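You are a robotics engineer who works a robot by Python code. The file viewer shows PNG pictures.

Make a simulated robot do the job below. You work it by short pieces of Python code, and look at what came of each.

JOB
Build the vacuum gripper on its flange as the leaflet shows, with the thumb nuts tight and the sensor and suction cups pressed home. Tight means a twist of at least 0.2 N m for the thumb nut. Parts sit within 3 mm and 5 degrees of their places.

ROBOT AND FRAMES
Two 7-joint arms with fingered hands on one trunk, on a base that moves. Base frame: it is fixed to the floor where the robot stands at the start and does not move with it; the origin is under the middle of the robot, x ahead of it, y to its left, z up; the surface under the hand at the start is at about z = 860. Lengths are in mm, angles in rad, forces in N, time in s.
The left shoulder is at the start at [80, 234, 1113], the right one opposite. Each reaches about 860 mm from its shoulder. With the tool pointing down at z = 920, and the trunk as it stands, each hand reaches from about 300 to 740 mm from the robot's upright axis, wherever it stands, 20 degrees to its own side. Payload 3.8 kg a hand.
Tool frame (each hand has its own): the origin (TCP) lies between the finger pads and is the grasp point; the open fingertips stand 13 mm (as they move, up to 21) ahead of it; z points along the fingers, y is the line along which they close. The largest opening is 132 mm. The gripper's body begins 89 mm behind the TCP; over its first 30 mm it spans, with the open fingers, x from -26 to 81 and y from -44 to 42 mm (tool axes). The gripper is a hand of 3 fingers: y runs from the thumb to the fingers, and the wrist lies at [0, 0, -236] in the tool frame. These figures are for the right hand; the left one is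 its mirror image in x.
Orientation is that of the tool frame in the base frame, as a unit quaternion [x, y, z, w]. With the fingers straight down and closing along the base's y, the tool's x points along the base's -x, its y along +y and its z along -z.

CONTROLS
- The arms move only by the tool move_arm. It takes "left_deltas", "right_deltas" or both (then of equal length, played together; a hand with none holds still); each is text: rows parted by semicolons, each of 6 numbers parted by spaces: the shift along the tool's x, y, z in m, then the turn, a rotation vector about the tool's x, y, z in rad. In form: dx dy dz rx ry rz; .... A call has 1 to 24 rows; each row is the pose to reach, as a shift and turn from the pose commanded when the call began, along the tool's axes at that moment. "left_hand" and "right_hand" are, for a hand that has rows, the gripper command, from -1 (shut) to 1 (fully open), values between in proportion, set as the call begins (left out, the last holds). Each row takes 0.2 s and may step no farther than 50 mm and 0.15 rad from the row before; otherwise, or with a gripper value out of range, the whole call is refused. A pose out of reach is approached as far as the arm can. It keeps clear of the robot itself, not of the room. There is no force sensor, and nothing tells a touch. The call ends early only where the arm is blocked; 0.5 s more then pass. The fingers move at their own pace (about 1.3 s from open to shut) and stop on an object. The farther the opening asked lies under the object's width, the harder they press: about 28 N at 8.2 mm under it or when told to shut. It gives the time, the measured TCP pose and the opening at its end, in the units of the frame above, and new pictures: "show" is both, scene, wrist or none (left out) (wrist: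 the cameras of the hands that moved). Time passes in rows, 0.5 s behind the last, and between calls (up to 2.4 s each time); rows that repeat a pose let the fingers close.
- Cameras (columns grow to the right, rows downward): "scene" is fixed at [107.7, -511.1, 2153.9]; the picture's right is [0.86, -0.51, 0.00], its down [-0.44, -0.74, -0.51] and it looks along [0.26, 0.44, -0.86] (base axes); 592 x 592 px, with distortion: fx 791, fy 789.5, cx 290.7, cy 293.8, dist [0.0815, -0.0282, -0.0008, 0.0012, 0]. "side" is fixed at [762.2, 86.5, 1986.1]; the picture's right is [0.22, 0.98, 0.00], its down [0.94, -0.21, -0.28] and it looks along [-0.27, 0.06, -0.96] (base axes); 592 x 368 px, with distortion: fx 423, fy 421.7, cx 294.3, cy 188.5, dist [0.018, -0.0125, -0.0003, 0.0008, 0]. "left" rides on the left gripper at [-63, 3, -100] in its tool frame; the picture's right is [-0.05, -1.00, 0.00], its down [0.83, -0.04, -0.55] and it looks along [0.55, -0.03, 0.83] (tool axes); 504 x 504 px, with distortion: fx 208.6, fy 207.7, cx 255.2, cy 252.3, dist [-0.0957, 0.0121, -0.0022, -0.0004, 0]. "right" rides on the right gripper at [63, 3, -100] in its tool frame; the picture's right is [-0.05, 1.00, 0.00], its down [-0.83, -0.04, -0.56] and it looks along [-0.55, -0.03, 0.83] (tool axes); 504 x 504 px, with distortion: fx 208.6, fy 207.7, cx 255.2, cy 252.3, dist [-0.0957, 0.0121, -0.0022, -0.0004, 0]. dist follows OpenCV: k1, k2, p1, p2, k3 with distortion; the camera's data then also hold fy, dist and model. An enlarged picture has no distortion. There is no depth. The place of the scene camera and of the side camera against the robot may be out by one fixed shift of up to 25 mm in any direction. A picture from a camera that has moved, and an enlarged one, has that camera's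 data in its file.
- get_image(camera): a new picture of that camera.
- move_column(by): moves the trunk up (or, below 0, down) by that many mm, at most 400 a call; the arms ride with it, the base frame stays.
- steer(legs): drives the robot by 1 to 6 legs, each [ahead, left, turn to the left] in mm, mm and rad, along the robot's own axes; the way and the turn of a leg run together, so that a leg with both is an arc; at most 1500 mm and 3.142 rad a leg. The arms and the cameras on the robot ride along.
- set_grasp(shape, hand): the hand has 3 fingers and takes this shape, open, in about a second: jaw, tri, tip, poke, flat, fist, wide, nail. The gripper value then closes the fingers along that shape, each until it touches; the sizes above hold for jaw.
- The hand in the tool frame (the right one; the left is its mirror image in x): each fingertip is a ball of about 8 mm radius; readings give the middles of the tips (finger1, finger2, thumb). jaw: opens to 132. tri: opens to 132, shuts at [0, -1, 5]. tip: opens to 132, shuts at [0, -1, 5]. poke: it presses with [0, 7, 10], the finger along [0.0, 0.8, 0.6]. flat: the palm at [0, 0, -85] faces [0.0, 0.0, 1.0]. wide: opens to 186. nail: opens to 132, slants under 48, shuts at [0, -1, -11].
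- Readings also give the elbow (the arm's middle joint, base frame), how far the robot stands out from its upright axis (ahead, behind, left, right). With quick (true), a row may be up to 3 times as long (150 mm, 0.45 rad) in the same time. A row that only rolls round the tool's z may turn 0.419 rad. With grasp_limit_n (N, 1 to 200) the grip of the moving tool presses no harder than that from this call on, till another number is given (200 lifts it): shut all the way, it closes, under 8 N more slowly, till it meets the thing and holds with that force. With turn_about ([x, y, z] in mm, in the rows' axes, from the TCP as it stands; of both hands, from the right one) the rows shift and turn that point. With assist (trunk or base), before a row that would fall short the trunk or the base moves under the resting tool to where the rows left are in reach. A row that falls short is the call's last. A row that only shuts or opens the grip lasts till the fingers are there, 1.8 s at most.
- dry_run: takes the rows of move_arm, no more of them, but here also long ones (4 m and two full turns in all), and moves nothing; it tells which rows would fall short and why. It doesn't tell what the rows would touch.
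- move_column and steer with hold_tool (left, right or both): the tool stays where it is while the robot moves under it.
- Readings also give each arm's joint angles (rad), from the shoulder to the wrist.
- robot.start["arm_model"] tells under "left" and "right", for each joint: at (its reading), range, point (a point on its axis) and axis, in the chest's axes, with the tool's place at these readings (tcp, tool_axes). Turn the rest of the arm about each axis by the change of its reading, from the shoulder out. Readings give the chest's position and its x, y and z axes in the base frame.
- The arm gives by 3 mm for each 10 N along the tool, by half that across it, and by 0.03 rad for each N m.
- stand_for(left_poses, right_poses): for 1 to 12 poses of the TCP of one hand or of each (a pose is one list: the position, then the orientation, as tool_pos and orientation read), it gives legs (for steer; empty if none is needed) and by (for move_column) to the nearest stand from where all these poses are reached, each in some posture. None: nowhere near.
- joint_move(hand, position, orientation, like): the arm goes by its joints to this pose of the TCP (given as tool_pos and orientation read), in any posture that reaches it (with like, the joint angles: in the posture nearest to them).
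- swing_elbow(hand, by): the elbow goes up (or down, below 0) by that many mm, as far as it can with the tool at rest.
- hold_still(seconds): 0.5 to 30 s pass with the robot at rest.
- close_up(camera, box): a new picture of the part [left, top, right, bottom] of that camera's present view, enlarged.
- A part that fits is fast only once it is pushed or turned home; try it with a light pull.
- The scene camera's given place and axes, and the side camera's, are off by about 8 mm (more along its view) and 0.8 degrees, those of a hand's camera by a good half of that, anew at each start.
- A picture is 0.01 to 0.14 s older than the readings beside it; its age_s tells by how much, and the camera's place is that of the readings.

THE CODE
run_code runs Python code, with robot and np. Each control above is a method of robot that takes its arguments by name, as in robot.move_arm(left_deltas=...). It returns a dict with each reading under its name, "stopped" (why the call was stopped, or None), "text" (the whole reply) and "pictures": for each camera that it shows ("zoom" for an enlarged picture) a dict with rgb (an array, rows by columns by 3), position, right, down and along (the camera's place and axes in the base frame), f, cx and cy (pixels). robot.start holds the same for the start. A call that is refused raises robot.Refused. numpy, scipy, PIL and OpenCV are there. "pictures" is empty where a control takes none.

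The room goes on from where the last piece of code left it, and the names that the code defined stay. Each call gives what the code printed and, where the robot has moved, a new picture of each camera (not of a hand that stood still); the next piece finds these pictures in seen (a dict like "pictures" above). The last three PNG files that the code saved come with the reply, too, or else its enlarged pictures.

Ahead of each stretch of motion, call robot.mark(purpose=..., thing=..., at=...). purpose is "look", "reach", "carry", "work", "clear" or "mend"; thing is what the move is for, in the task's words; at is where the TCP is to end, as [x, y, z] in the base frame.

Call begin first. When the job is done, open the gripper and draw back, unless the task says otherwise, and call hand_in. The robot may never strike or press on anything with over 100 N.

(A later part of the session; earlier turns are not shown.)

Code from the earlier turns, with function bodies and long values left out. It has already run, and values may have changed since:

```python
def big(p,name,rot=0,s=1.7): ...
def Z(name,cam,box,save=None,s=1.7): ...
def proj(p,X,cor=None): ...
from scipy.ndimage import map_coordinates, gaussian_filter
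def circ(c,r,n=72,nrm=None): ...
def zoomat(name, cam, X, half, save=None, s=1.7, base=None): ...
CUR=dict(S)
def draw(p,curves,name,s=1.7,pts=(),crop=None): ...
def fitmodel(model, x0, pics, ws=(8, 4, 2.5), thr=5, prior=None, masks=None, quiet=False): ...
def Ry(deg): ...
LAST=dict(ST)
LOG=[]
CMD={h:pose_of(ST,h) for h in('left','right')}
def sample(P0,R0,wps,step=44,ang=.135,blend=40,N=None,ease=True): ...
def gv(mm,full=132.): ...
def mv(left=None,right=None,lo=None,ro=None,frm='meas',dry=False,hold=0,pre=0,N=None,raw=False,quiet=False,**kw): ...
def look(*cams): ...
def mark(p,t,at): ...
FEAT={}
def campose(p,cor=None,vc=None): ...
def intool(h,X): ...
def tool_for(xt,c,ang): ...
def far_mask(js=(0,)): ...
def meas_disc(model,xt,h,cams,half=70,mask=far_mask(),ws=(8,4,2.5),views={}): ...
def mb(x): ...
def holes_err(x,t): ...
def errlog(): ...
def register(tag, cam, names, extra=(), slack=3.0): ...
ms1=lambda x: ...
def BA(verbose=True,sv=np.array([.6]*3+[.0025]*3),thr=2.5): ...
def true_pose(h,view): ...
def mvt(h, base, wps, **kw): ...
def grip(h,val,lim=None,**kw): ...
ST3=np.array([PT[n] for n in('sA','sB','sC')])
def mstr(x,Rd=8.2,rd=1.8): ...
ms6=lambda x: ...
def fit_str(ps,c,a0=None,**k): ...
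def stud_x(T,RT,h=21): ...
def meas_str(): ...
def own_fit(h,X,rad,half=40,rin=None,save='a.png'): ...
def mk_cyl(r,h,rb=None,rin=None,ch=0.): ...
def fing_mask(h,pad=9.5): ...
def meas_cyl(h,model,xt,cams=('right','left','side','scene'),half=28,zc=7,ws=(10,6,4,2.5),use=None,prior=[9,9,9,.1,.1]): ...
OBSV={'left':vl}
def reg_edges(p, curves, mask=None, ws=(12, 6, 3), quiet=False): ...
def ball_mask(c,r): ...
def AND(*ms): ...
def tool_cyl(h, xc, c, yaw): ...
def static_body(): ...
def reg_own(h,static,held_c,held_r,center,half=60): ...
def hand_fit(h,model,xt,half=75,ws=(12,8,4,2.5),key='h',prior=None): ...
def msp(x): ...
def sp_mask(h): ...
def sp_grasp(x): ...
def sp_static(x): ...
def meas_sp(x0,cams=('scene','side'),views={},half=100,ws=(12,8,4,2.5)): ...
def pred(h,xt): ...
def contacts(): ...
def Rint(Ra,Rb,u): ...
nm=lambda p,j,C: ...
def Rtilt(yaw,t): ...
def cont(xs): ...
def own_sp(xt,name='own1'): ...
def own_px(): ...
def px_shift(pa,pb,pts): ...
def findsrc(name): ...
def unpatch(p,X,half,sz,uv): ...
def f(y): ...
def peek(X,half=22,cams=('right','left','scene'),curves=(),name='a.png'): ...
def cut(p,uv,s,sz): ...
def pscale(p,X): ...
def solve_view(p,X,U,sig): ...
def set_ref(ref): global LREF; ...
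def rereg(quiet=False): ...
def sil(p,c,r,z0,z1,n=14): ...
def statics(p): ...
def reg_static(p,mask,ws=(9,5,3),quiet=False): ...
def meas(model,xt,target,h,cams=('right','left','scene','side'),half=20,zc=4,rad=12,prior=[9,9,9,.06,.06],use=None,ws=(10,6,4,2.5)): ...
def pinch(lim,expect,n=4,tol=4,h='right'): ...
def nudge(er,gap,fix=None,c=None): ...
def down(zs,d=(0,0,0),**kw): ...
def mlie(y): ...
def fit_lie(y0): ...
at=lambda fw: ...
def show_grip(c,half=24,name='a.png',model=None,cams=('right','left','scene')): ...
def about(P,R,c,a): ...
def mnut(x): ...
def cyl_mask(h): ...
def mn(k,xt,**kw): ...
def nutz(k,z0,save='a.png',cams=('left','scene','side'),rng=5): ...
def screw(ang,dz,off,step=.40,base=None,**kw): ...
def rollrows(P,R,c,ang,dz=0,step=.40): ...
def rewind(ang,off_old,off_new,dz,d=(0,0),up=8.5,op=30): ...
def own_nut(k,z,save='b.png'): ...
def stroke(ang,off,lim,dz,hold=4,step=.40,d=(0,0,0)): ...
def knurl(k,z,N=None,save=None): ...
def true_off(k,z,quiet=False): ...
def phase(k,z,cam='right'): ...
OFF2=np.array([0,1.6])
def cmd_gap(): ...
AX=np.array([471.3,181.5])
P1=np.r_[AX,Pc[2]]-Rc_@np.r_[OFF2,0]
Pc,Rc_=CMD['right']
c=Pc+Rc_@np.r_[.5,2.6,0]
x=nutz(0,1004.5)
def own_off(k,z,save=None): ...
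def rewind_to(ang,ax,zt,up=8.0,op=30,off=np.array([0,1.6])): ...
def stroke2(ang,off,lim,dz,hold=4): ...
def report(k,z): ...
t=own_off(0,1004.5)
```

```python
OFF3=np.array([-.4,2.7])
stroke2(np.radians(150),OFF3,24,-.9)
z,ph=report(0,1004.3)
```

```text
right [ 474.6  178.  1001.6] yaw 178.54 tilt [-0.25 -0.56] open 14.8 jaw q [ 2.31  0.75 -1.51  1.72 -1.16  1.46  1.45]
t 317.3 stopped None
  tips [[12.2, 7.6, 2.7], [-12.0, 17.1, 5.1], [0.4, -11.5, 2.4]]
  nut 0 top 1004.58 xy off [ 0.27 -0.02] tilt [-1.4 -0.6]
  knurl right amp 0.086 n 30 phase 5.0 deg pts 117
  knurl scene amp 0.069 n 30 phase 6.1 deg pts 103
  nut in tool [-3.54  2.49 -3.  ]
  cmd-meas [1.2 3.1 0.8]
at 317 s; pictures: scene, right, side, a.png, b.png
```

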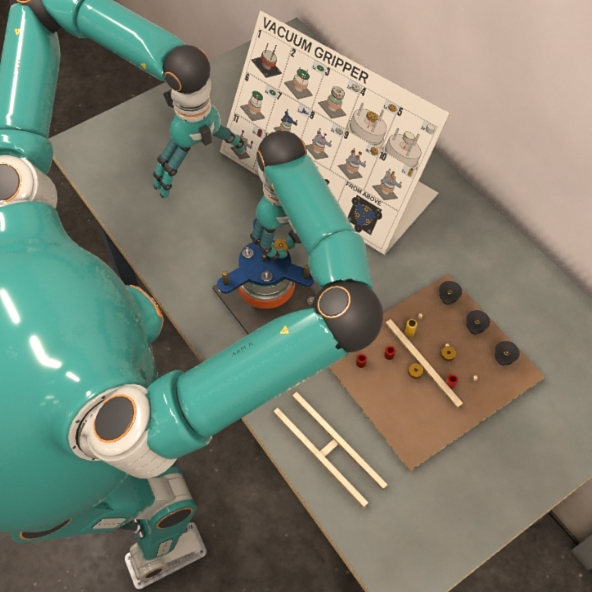

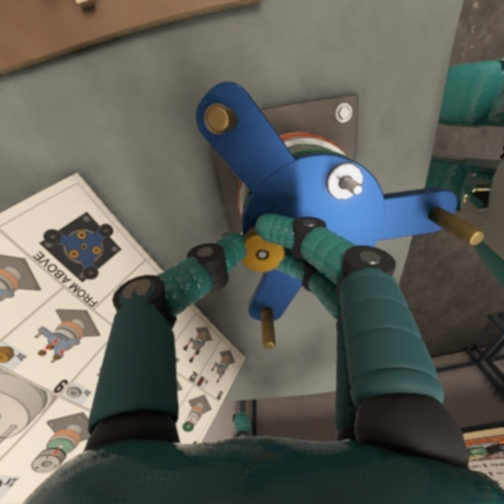

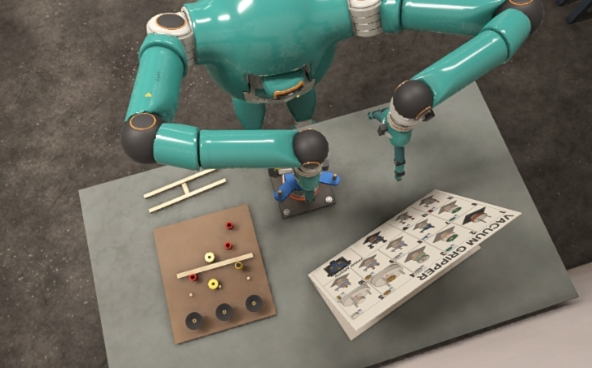

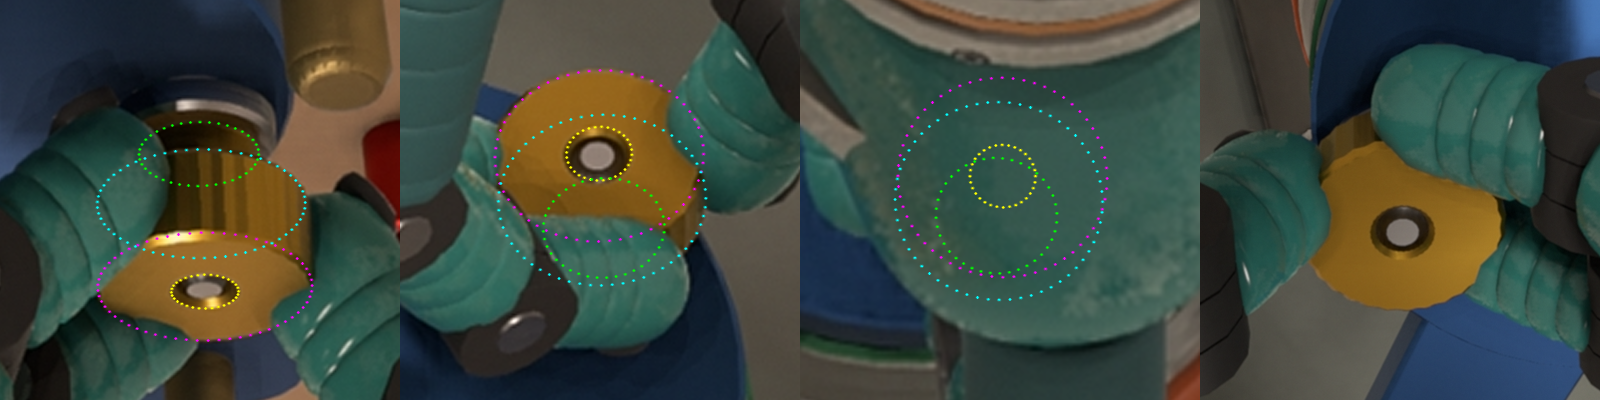

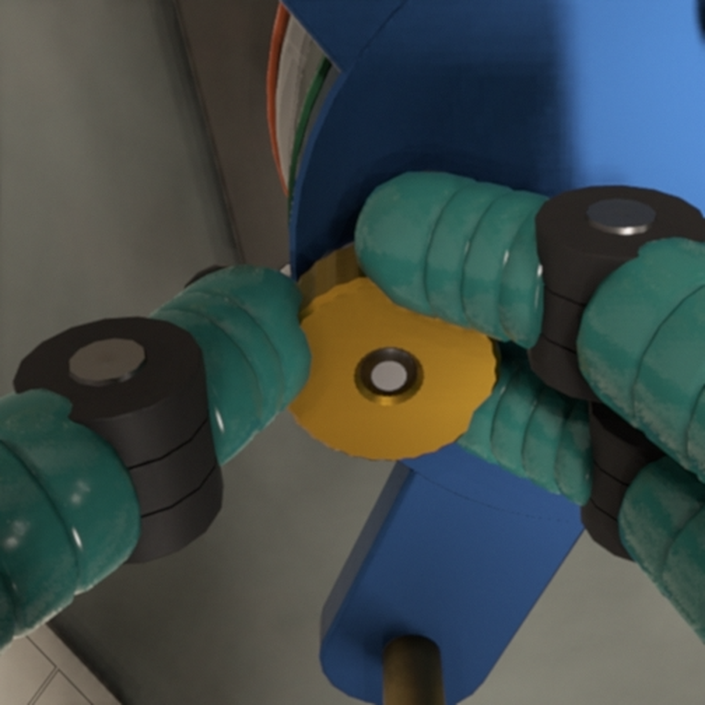

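```python
for n in ['mv','pinch','down','nudge','gv','stroke','rewind','rewind_to','mn','meas','nutz','phase','tool_cyl','own_fit','cmd_gap','rollrows','Ry','mark']:
    try:
        print(findsrc(n))
    except Exception as e:
        print(n,'ERR',e)
    print('-----')
```

```text
[(16, "def mv(left=None,right=None,lo=None,ro=None,frm='meas',dry=False,hold=0,pre=0,N=None,raw=False,quiet=False,**kw):\n    sk={k:kw.pop(k) for k in('step','ang','blend','ease') if k in kw}\n    W={h:w for h,w in(('left',left),('right',right)) if w is not None}\n    B={h:(pose_of(LAST,h) if frm=='meas' else CMD[h]) for h in W}\n    if raw: ps=W\n    else:\n        n=max([len(sample(*B[h],W[h],N=N,**sk)) for h in W]); ps={h:sample(*B[h],W[h],N=n,**sk) for h in W}\n    ps={h:[B[h]]*pre+list(ps[h])+[ps[h][-1]]*hold for h in W}\n    a={h+'_deltas':rows(*B[h],ps[h]) for h in W}; n=len(next(iter(ps.values())))\n    if dry: print(n,'rows:',robot.dry_run(**a)['text']); return\n    if lo is not None: a['left_hand']=lo\n    if ro is not None: a['right_hand']=ro\n    r=upd(robot.move_arm(**a,**kw)); LOG.append((a,{k:v for k,v in r.items() if k!='pictures'}))\n    for h in W: CMD[h]=ps[h][-1]\n    if not quiet or r['stopped']: rep(W); \n    if r['stopped'] or 'short' in r['text']: print(r['text'][:600])\n    return r\n")]
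-----
[]
-----
[]
-----
[]
-----
[(16, 'def gv(mm,full=132.): return float(np.clip(2*mm/full-1,-1,1))\n')]
-----
[]
-----
[]
-----
[]
-----
[]
-----
[]
-----
[]
-----
[]
-----
[(73, "def tool_cyl(h,xc,c,yaw):\n    # tool pose that puts the held part's axis upright at c, near the given yaw\n    R=Ry(yaw); n=R@xc[1]; ax=np.cross(n,[0,0,1.]); R=ex(ax/max(np.linalg.norm(ax),1e-9)*np.arcsin(min(1,np.linalg.norm(ax))))@R\n    return np.array(c)-R@xc[0],R\n")]
-----
[(65, "def own_fit(h,X,rad,half=40,rin=None,save='a.png'):\n    look(h); p=zoomat('own',h,X,half)\n    m=lambda x:[circ(x[:3],x[3],60)]+([circ(x[:3],rin,24)] if rin else [])\n    x=fitmodel(m,[*X,rad],[p],ws=(14,8,4,2.5),masks=far_mask(),prior=[50,50,.001,.3],quiet=True); print('seen',x.round(2),'in tool',intool(h,x[:3]).round(2))\n    if save: draw(p,m(x),save,1.2)\n    return x\n")]
-----
[]
-----
[]
-----
[(16, 'def Ry(deg):\n    a=np.radians(deg); y=np.array([np.cos(a),np.sin(a),0]); z=np.array([0,0,-1.]); return np.c_[np.cross(y,z),y,z]\n')]
-----
[(19, 'def mark(p,t,at): robot.mark(purpose=p,thing=t,at=[round(float(v),1) for v in at])\n')]
-----
at 317 s; pictures: none, as the robot has not moved
```

```python
import inspect,dis
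print(findsrc('findsrc'))
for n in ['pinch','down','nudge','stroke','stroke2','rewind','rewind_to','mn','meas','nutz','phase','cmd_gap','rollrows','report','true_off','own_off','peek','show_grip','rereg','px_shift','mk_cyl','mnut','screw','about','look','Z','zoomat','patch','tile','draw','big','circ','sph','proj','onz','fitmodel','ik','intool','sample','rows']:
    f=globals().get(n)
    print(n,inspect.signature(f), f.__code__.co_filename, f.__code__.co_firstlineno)
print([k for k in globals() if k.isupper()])
```

```text
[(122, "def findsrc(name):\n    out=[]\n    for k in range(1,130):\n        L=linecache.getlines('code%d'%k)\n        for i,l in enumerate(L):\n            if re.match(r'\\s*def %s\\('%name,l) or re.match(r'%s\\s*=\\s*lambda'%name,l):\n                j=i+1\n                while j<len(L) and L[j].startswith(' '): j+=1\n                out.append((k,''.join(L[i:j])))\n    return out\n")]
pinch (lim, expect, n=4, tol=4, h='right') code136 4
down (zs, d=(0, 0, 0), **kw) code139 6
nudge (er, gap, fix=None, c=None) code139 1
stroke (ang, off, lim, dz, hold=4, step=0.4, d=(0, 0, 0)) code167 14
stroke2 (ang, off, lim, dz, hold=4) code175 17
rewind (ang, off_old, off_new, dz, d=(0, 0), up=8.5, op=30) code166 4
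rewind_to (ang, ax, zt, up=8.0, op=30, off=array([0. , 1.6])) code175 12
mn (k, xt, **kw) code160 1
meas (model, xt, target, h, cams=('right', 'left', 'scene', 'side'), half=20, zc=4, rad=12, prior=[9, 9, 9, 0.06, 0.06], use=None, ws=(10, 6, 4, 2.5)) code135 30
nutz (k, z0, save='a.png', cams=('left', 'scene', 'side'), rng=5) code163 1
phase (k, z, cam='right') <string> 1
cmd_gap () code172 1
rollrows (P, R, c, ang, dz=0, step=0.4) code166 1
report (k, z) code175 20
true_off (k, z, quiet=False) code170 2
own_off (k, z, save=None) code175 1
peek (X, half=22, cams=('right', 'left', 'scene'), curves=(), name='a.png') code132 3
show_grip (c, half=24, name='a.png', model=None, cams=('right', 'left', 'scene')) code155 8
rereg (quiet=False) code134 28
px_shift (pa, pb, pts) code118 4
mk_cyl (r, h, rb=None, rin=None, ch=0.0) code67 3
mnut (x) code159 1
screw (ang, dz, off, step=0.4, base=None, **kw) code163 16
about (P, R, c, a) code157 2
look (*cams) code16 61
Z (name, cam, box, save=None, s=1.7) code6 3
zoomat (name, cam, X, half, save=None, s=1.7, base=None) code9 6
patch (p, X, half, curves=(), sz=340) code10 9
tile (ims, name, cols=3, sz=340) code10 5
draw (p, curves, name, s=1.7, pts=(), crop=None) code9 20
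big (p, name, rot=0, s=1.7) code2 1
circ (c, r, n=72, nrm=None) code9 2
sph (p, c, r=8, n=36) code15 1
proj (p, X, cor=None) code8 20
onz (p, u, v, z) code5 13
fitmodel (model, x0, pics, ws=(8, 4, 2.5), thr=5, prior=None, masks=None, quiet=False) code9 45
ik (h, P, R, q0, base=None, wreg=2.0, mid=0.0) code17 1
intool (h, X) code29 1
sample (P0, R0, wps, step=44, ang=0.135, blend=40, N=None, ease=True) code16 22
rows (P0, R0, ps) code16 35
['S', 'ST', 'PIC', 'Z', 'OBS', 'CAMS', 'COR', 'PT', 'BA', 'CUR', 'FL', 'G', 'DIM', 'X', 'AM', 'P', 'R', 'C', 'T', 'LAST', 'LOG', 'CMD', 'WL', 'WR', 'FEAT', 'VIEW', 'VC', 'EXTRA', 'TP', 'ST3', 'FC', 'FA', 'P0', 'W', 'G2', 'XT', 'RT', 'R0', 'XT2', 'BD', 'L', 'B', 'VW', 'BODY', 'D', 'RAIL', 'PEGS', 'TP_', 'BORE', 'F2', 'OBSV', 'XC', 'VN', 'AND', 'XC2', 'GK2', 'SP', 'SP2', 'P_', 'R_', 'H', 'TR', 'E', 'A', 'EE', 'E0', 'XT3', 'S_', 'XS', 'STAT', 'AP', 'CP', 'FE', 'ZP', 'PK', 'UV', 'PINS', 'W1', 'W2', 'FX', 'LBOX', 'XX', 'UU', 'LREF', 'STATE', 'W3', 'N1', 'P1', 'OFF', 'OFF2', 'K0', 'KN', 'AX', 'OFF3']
at 317 s; pictures: none, as the robot has not moved
```

```python
import linecache,re
def src(n):
    f=globals()[n]; L=linecache.getlines(f.__code__.co_filename); i=f.__code__.co_firstlineno-1
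    if not L: print(n,'no source'); return
    j=i+1
    while j<len(L) and L[j].startswith(' '): j+=1
    print(''.join(L[i:j]))
for n in ['pinch','down','nudge','stroke','stroke2','rewind','rewind_to','mn','meas','nutz','phase','cmd_gap','rollrows','report','true_off','own_off','peek','show_grip','rereg','px_shift','mk_cyl','mnut','screw','about','look','zoomat','sample','rows','fitmodel','intool']:
    src(n)
```

```text
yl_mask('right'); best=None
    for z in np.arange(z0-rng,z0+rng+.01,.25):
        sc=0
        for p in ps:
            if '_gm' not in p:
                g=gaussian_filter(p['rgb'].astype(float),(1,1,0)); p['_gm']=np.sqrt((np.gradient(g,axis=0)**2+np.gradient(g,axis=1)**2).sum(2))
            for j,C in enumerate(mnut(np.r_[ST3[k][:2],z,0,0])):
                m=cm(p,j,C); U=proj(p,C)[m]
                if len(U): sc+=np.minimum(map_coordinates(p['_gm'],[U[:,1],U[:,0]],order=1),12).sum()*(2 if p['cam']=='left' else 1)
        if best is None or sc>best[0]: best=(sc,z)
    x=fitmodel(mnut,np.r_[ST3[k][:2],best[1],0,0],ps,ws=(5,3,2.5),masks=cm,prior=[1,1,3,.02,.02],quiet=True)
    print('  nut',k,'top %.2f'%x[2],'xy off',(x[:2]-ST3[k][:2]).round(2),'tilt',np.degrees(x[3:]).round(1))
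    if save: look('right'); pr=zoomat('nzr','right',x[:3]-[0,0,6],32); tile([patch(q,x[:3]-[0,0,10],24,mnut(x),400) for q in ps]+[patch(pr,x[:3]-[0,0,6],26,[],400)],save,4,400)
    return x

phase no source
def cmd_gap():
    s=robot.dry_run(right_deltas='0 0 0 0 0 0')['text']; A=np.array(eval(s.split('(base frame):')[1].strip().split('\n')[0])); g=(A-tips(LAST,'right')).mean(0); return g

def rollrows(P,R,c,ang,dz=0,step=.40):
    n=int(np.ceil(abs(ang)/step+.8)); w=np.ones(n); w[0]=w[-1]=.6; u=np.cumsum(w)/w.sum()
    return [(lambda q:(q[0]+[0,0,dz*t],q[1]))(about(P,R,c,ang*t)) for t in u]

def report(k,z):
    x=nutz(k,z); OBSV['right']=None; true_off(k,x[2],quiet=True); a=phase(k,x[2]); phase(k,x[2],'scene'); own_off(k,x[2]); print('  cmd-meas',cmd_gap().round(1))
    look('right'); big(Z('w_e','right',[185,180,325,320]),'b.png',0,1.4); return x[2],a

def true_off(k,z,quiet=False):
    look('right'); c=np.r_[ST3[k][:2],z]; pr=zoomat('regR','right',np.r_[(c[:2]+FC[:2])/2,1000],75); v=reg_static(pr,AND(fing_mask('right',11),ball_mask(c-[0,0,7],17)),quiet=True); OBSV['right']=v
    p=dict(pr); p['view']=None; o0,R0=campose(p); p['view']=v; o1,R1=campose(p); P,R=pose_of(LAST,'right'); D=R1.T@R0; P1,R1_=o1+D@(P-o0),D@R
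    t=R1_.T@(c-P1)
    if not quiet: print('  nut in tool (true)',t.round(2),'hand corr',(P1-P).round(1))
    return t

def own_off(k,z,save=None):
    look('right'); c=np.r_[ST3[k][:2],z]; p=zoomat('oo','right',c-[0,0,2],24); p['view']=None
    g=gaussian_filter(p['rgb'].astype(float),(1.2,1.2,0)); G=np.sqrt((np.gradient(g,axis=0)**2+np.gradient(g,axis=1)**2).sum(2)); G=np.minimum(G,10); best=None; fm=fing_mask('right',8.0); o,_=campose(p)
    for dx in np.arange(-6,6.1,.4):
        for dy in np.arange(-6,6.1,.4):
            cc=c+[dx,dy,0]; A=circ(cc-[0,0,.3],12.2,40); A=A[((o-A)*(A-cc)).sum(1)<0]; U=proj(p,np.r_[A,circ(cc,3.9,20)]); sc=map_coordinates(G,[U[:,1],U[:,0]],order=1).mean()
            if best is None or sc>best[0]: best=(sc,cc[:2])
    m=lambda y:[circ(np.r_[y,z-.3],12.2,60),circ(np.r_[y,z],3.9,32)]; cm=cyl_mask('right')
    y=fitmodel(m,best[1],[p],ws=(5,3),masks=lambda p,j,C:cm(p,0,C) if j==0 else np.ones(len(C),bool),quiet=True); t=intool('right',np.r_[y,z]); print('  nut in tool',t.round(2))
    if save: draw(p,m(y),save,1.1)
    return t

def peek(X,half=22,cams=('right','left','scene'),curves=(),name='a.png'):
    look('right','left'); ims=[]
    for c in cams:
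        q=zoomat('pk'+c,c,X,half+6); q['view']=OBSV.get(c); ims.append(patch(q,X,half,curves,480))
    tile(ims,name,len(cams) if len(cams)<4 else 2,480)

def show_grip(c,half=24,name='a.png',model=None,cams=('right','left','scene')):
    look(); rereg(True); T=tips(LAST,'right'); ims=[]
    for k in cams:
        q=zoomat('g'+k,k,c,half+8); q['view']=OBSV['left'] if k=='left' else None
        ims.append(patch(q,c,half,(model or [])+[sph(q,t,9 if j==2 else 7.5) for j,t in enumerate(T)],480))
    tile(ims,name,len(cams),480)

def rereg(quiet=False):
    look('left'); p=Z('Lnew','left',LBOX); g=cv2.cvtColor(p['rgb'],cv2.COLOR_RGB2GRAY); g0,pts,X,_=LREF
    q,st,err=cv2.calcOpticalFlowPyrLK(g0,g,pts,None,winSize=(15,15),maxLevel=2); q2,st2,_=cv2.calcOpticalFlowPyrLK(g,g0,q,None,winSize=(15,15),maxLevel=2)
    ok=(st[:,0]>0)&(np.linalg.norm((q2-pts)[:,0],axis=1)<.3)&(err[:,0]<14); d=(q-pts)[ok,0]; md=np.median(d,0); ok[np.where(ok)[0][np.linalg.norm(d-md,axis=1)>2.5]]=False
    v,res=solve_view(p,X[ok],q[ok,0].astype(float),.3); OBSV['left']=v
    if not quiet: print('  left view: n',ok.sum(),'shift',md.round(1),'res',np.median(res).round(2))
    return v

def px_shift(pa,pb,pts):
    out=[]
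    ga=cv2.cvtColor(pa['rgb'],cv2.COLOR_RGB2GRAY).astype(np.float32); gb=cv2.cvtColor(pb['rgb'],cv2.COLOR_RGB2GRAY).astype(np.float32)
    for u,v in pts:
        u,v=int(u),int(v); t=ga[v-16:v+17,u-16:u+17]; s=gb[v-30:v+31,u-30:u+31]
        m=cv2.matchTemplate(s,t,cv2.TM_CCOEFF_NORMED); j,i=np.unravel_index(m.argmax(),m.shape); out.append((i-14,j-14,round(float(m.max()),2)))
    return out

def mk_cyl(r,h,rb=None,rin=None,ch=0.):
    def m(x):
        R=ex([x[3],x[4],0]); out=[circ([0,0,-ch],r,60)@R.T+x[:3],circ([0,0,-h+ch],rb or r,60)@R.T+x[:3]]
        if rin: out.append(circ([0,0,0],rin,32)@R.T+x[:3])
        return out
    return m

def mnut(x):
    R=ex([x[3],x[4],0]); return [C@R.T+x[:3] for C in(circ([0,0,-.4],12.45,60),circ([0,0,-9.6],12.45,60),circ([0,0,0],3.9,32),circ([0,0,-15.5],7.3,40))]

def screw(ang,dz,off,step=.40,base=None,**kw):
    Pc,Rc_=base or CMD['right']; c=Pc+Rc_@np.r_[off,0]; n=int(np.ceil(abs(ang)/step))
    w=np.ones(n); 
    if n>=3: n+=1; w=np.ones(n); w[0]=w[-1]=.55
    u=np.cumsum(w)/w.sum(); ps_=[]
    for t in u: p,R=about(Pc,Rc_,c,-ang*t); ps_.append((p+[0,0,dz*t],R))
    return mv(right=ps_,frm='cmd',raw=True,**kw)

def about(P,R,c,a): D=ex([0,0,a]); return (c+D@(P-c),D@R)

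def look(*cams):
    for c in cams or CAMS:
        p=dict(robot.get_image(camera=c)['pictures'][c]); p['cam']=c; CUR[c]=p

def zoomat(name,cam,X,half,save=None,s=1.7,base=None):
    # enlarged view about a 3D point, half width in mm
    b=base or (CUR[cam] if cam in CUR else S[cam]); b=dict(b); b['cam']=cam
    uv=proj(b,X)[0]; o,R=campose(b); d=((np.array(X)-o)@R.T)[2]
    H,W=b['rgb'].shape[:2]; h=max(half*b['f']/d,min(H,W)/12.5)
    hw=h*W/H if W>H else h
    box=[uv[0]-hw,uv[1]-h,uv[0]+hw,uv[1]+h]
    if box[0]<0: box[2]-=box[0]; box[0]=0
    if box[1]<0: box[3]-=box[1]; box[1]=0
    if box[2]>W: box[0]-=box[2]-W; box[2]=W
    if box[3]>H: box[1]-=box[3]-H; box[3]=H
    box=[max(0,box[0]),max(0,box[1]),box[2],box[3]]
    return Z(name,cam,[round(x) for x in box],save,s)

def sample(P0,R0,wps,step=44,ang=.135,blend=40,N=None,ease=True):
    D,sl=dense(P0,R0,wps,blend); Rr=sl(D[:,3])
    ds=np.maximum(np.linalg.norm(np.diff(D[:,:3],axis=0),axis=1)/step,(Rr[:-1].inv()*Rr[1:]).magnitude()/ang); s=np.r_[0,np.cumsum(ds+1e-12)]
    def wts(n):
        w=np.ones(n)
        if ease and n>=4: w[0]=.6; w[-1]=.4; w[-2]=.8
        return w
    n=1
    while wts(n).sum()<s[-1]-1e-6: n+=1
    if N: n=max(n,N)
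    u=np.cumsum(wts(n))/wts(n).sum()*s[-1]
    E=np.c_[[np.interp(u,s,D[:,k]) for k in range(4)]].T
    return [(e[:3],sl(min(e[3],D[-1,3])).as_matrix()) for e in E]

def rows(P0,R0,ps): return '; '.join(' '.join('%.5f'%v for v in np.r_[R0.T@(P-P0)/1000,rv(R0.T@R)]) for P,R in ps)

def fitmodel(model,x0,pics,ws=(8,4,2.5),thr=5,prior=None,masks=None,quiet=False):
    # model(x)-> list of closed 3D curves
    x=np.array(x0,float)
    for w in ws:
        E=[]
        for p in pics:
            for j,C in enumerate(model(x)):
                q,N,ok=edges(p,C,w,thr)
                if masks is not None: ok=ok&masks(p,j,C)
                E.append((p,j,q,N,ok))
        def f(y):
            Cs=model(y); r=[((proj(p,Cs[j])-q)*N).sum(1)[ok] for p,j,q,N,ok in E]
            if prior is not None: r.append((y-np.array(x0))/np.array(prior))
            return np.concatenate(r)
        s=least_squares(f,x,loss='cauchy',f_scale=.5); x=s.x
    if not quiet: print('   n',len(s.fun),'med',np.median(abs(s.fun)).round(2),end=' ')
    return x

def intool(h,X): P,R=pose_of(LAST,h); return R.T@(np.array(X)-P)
at 317 s; pictures: none, as the robot has not moved
```

```python
for n in ['pinch','down','nudge','stroke','stroke2','rewind','rewind_to','mn','meas']:
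    src(n)
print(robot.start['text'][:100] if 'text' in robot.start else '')
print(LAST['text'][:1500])
```

```text
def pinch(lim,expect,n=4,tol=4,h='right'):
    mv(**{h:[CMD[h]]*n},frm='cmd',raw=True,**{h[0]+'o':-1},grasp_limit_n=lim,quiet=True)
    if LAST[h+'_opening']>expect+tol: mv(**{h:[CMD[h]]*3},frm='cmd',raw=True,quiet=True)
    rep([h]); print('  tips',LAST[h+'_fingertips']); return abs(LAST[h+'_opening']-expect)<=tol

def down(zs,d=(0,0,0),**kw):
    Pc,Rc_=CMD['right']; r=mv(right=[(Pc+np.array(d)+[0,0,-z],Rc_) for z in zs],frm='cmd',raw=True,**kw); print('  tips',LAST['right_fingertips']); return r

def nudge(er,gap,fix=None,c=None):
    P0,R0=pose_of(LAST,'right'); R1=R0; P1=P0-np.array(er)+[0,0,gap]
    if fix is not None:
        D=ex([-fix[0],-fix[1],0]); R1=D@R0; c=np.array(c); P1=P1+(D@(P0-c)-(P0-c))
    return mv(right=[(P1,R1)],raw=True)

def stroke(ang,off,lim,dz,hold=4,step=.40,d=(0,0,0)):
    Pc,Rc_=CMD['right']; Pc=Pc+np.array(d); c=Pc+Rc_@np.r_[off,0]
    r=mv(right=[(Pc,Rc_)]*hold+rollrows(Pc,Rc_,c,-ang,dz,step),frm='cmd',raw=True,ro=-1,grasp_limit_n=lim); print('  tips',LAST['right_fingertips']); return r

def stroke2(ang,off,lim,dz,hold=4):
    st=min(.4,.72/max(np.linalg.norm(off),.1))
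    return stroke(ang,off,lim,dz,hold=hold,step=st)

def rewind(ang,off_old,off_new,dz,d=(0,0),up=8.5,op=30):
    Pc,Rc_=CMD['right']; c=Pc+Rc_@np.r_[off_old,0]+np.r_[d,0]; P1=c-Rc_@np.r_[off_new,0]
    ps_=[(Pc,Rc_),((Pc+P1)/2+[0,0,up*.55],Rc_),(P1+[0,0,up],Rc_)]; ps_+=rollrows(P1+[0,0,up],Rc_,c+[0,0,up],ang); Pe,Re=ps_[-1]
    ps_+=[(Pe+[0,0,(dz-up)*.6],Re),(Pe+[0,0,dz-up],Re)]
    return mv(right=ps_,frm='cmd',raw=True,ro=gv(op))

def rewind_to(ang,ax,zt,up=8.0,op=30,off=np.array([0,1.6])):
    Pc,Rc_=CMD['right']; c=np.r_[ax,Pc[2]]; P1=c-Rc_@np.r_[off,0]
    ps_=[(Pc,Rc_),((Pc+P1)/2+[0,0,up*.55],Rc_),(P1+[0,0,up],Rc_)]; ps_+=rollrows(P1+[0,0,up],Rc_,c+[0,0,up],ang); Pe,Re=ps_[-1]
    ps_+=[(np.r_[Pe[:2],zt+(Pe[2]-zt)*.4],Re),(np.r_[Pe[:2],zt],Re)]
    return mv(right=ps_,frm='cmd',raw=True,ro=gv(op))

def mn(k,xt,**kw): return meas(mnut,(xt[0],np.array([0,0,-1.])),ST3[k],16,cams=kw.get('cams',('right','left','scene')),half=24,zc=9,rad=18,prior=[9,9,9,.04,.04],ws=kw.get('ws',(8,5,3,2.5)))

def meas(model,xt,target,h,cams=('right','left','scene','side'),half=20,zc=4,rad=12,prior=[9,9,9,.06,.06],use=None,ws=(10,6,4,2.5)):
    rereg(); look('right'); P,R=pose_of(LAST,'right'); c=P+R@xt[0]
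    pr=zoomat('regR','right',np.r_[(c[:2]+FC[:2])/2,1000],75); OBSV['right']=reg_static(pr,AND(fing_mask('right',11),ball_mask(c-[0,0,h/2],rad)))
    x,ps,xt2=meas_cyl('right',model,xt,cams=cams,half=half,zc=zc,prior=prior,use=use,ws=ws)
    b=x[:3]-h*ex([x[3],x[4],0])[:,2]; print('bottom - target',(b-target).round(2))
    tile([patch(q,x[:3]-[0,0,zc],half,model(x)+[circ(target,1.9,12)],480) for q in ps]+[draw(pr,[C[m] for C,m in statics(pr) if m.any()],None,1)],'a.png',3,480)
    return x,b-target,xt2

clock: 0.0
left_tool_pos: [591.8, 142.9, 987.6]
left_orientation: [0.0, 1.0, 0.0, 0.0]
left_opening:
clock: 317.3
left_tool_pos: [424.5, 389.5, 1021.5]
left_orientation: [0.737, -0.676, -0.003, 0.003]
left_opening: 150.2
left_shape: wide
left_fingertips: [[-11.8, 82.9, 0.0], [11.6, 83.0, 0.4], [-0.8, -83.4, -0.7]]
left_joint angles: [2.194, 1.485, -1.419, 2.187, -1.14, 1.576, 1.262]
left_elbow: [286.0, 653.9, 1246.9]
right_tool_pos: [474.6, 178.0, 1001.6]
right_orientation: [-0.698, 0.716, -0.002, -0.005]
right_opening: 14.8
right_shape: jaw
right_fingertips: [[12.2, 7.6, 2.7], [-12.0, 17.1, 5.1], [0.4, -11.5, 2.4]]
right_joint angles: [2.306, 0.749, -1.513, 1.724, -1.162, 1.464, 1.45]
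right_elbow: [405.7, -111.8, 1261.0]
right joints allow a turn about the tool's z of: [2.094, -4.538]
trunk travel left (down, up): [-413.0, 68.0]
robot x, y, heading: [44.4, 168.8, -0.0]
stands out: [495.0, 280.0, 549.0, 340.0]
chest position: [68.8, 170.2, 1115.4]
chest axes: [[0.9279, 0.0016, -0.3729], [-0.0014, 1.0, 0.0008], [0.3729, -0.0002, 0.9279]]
at 317 s; pictures: none, as the robot has not moved
```

```python
look()
big(CUR['scene'],'a.png',0,1.7)
p=zoomat('t1','scene',[620,-90,880],150); big(p,'b.png',0,1.6)
p=zoomat('t2','side',[620,-90,880],130); big(p,'c.png',0,1.7)
```

```text
at 317 s; pictures: a.png, b.png, c.png
```

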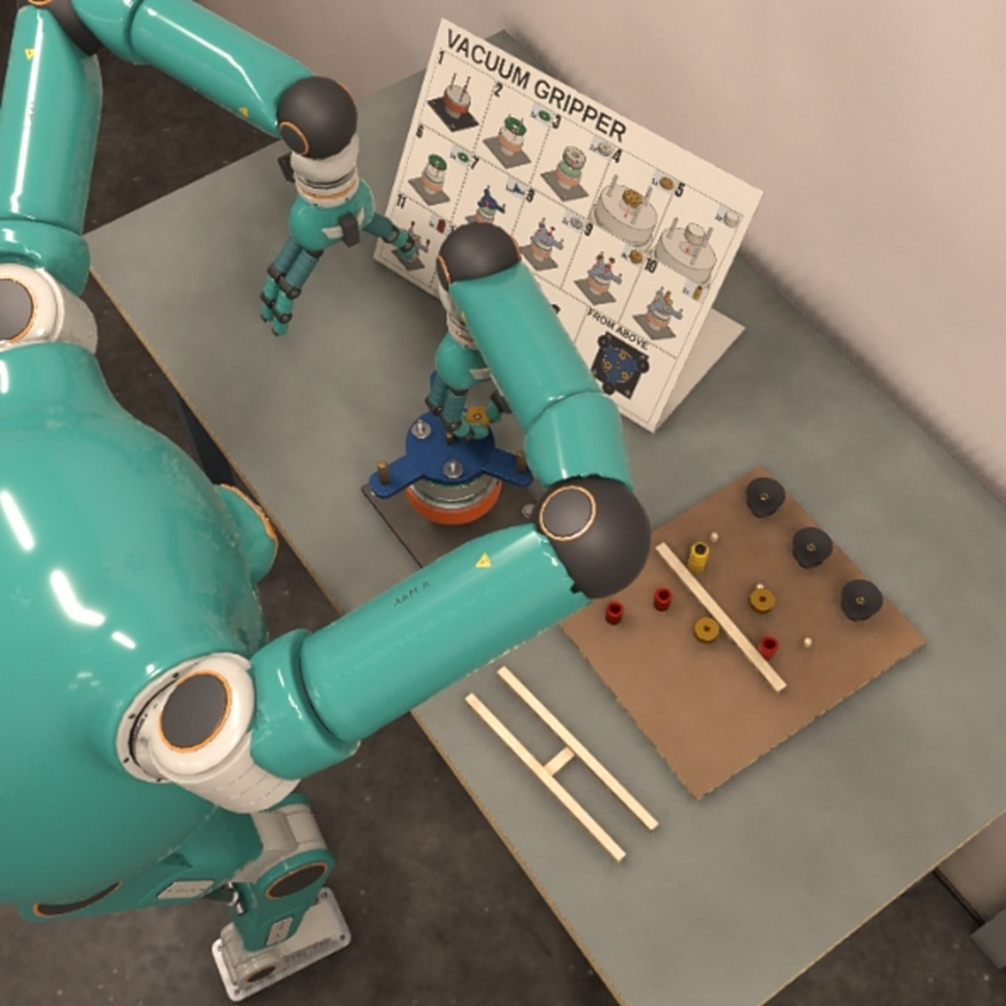

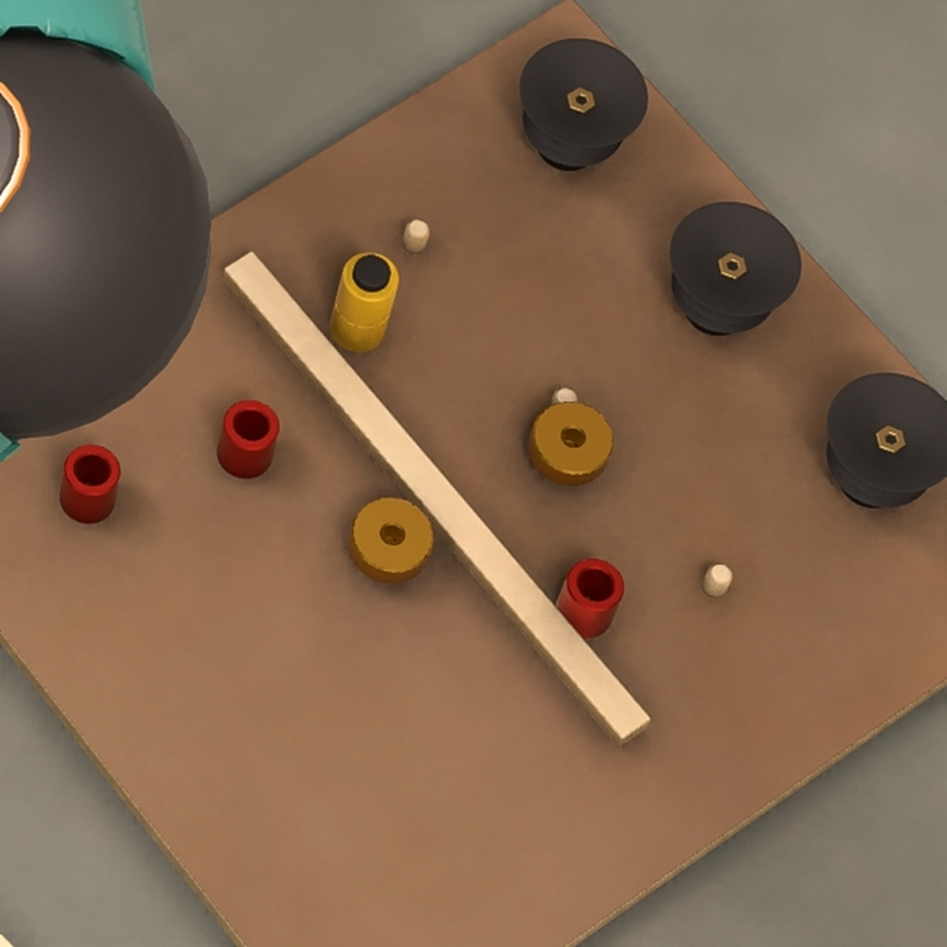

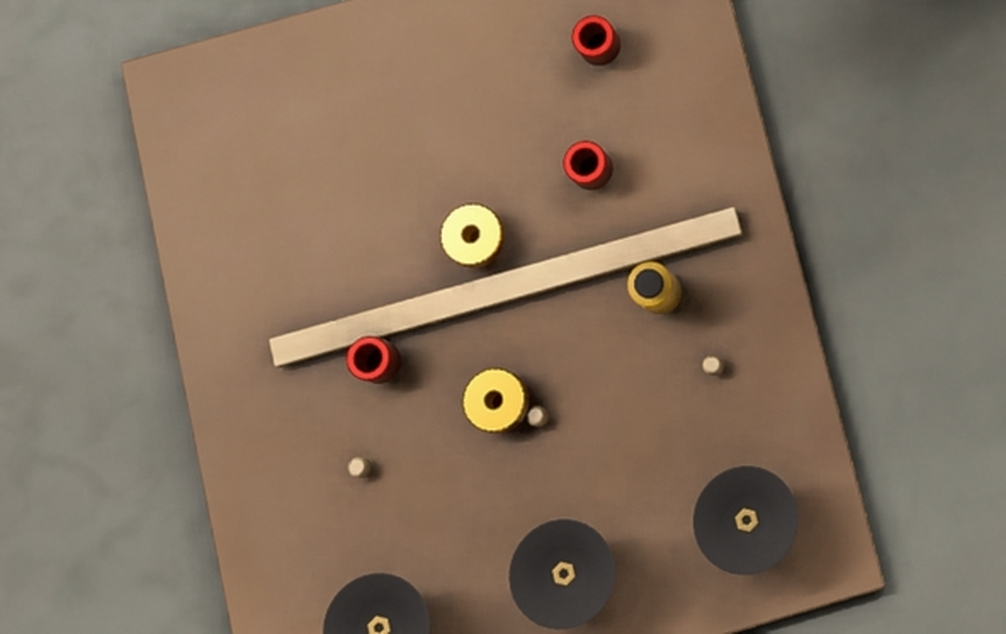

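```python
for a,r in LOG[-16:]:
    print(round(r['clock'],1),r['right_tool_pos'],r['right_opening'],r['right_fingertips'],round(r['right_joint angles'][6],2),a.get('right_hand'))
c=np.r_[ST3[0][:2],1000]
show_grip(c,40,'a.png')
big(Z('w_e','right',[170,160,345,335]),'b.png',0,1.6)
for n in ['pinch','down']: pass
```

```text
263.7 [471.3, 183.5, 1008.4] 16.4 [[12.0, 14.6, 4.7], [-11.6, 17.4, 4.2], [1.1, -18.2, 4.3]] -1.1 None
266.8 [469.3, 180.5, 1008.1] 16.2 [[11.5, 14.3, 5.1], [-12.3, 15.9, 4.8], [1.1, -18.2, 4.3]] 2.62 None
271.7 [470.9, 181.7, 1009.5] 31.4 [[12.5, 23.6, 5.2], [-12.8, 22.8, 4.8], [0.5, -23.4, 3.4]] -2.43 -0.5454545454545454
276.2 [470.5, 179.9, 1006.2] 18.5 [[11.9, 14.4, 5.3], [-12.1, 16.0, 5.5], [0.4, -19.1, 4.3]] 2.63 -1
281.2 [470.7, 179.8, 1005.8] 30.3 [[12.2, 23.1, 4.5], [-12.2, 23.1, 5.6], [0.0, -23.2, 4.6]] -2.43 -0.5454545454545454
285.7 [470.7, 180.7, 1004.6] 17.6 [[11.3, 14.8, 5.0], [-11.2, 16.2, 6.3], [0.8, -18.7, 4.0]] 2.65 -1
290.8 [470.7, 183.0, 1006.9] 29.8 [[12.1, 22.0, 5.5], [-12.4, 23.5, 4.8], [-0.4, -24.6, 3.3]] -2.42 -0.5454545454545454
295.3 [471.1, 180.4, 1005.4] 15.5 [[12.4, 13.0, 5.0], [-11.7, 14.2, 5.4], [0.1, -17.1, 4.2]] 2.66 -1
299.7 [470.3, 181.3, 1003.4] 30.0 [[12.3, 23.1, 5.0], [-12.6, 23.1, 4.6], [0.6, -23.9, 3.7]] -1.09 -0.5454545454545454
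300.3 [469.6, 186.7, 1004.5] 30.0 [[12.3, 23.1, 5.0], [-12.6, 23.1, 4.6], [0.6, -23.9, 3.7]] -1.08 None
303.7 [476.0, 182.3, 1004.2] 17.0 [[12.0, 13.5, 4.4], [-11.6, 19.6, 4.8], [0.9, -14.2, 3.4]] 0.45 -1
304.6 [472.1, 183.2, 1006.0] 25.5 [[11.9, 19.6, 4.7], [-12.6, 24.0, 5.2], [0.1, -18.7, 3.8]] 0.44 -0.6060606060606061
307.4 [474.8, 180.1, 1003.8] 18.5 [[12.3, 17.8, 3.8], [-12.2, 15.8, 4.0], [-0.2, -16.1, 4.4]] 1.96 -1
308.7 [473.6, 177.0, 1003.3] 18.5 [[12.3, 17.8, 3.8], [-12.2, 15.8, 4.0], [-0.2, -16.1, 4.4]] 2.64 None
313.1 [470.0, 182.1, 1004.2] 28.2 [[12.0, 22.7, 6.1], [-12.4, 22.7, 6.1], [-0.3, -24.7, 4.1]] -1.08 -0.5454545454545454
317.3 [474.6, 178.0, 1001.6] 14.8 [[12.2, 7.6, 2.7], [-12.0, 17.1, 5.1], [0.4, -11.5, 2.4]] 1.45 -1
at 317 s; pictures: a.png, b.png
```

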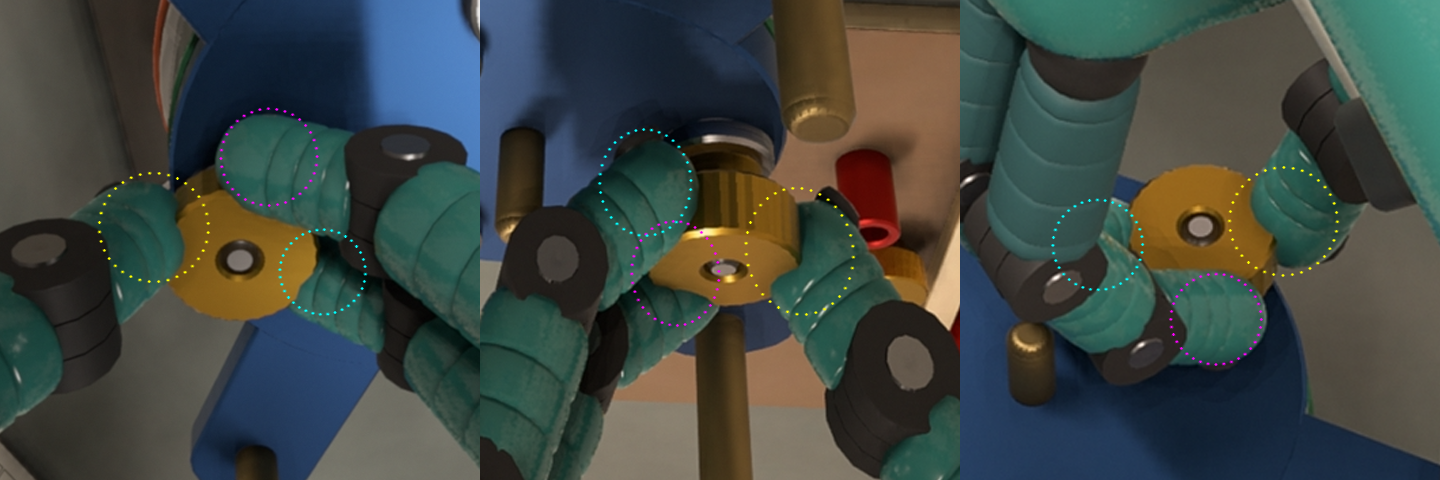

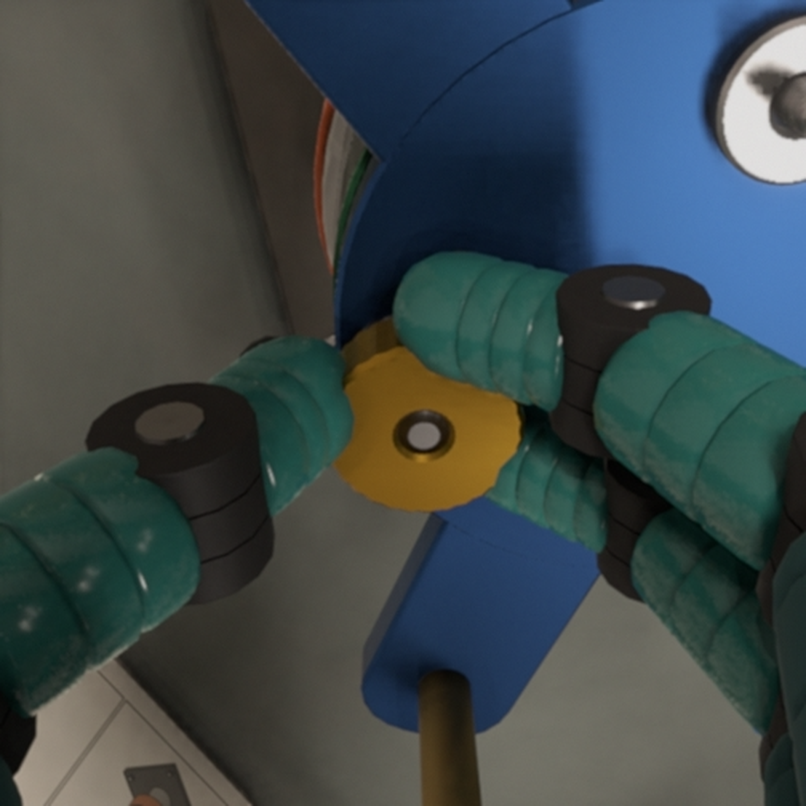

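```python
print(CMD['right'][0].round(1), FEAT.keys())
N2=np.array([583.7,-95.7,885.9]); R2=Ry(262); H2=N2+[0,0,19]-R2@[0,2,0]
Pc,Rc_=CMD['right']
mark('clear','thumb nut',[Pc[0],Pc[1],1045])
p_=[(Pc,Rc_),(Pc+[0,0,4],Rc_),(Pc+[0,0,14],Rc_)]
mark('reach','thumb nut',H2)
p_+=sample(Pc+[0,0,14],Rc_,[(np.r_[Pc[:2],1050],Rc_),(np.array([515,70,1050.]),Ry(210)),(H2+[0,8,50],Ry(256)),(H2,R2)],step=40,blend=25)
print(len(p_)); print(np.array([p[0] for p in p_]).round(0))
mv(right=p_,frm='cmd',raw=True,dry=True)
```

```text
[ 474.7  180.1 1002.1] dict_keys(['cnut1', 'cnut2', 'cnut3', 'cw1', 'cw2', 'cw3', 'csl1', 'csl2', 'csl3', 'ccupA', 'ccupB', 'ccupC', 'csp0', 'csp1', 'csp2', 'cbore'])
17
[[ 475.  180. 1002.]
 [ 475.  180. 1006.]
 [ 475.  180. 1016.]
 [ 475.  179. 1039.]
 [ 482.  161. 1050.]
 [ 491.  136. 1050.]
 [ 500.  110. 1050.]
 [ 510.   83. 1049.]
 [ 520.   58. 1042.]
 [ 531.   33. 1027.]
 [ 542.    8. 1012.]
 [ 554.  -17.  997.]
 [ 565.  -42.  982.]
 [ 576.  -67.  966.]
 [ 582.  -83.  949.]
 [ 584.  -91.  920.]
 [ 584.  -94.  905.]]
17 rows: every row is in reach
right fingertips at the last pose, as now bent (base frame): [[595.0, -103.0, 902.0], [570.0, -108.0, 900.0], [586.0, -80.0, 903.0]]
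at 317 s; pictures: scene, side
```

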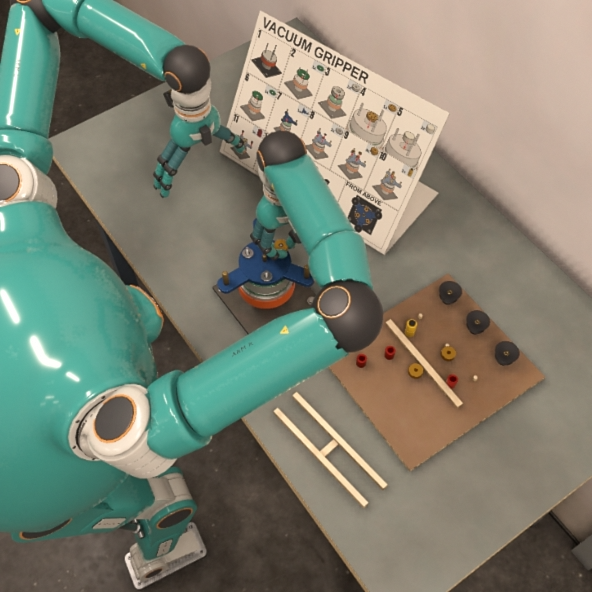

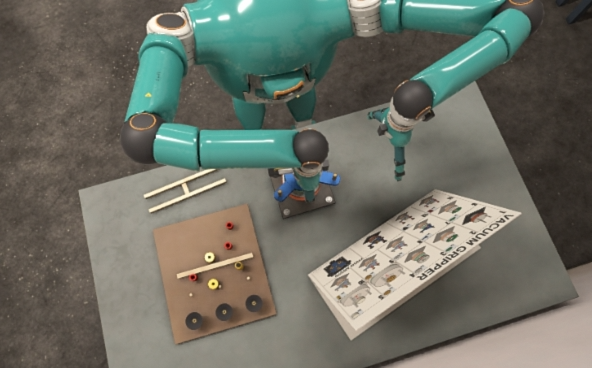

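```python
p_=[(Pc,Rc_)]+p_[:-1]+[((p_[-2][0]+2*p_[-1][0])/3,R2),p_[-1]]
mark('reach','thumb nut',H2)
mv(right=p_,frm='cmd',raw=True,ro=gv(29))
x=own_fit('right',N2-[0,0,.3],12.3,half=45,rin=None,save='a.png')
print(LAST['right_fingertips'])
RAILC=np.array([[608,-186,878.5],[620,-184,878.5],[605,14,878.5],[593,13,878.5]])
rl=np.concatenate([np.linspace(RAILC[i],RAILC[(i+1)%4],40) for i in range(4)])
p=zoomat('own','right',N2,60); draw(p,[rl,circ(x[:3],12.3)],'b.png',1.5)
nutz(0,1004.5,save='c.png')
```

```text
right [585.2 -94.2 905.1] yaw 261.98 tilt [-0.34  0.02] open 28.8 jaw q [ 1.9   1.26 -1.46  1.62 -1.39  1.45 -0.66]
t 322.3 stopped None
seen [584.12 -95.26 885.6   12.18] in tool [-0.81  1.19 19.51]
[[11.9, 23.1, 4.9], [-11.8, 21.9, 6.2], [-0.6, -23.3, 4.0]]
  nut 0 top 1004.49 xy off [ 0.2  -0.15] tilt [-1.5 -0.7]
at 322 s; pictures: scene, right, side, a.png, b.png, c.png
```

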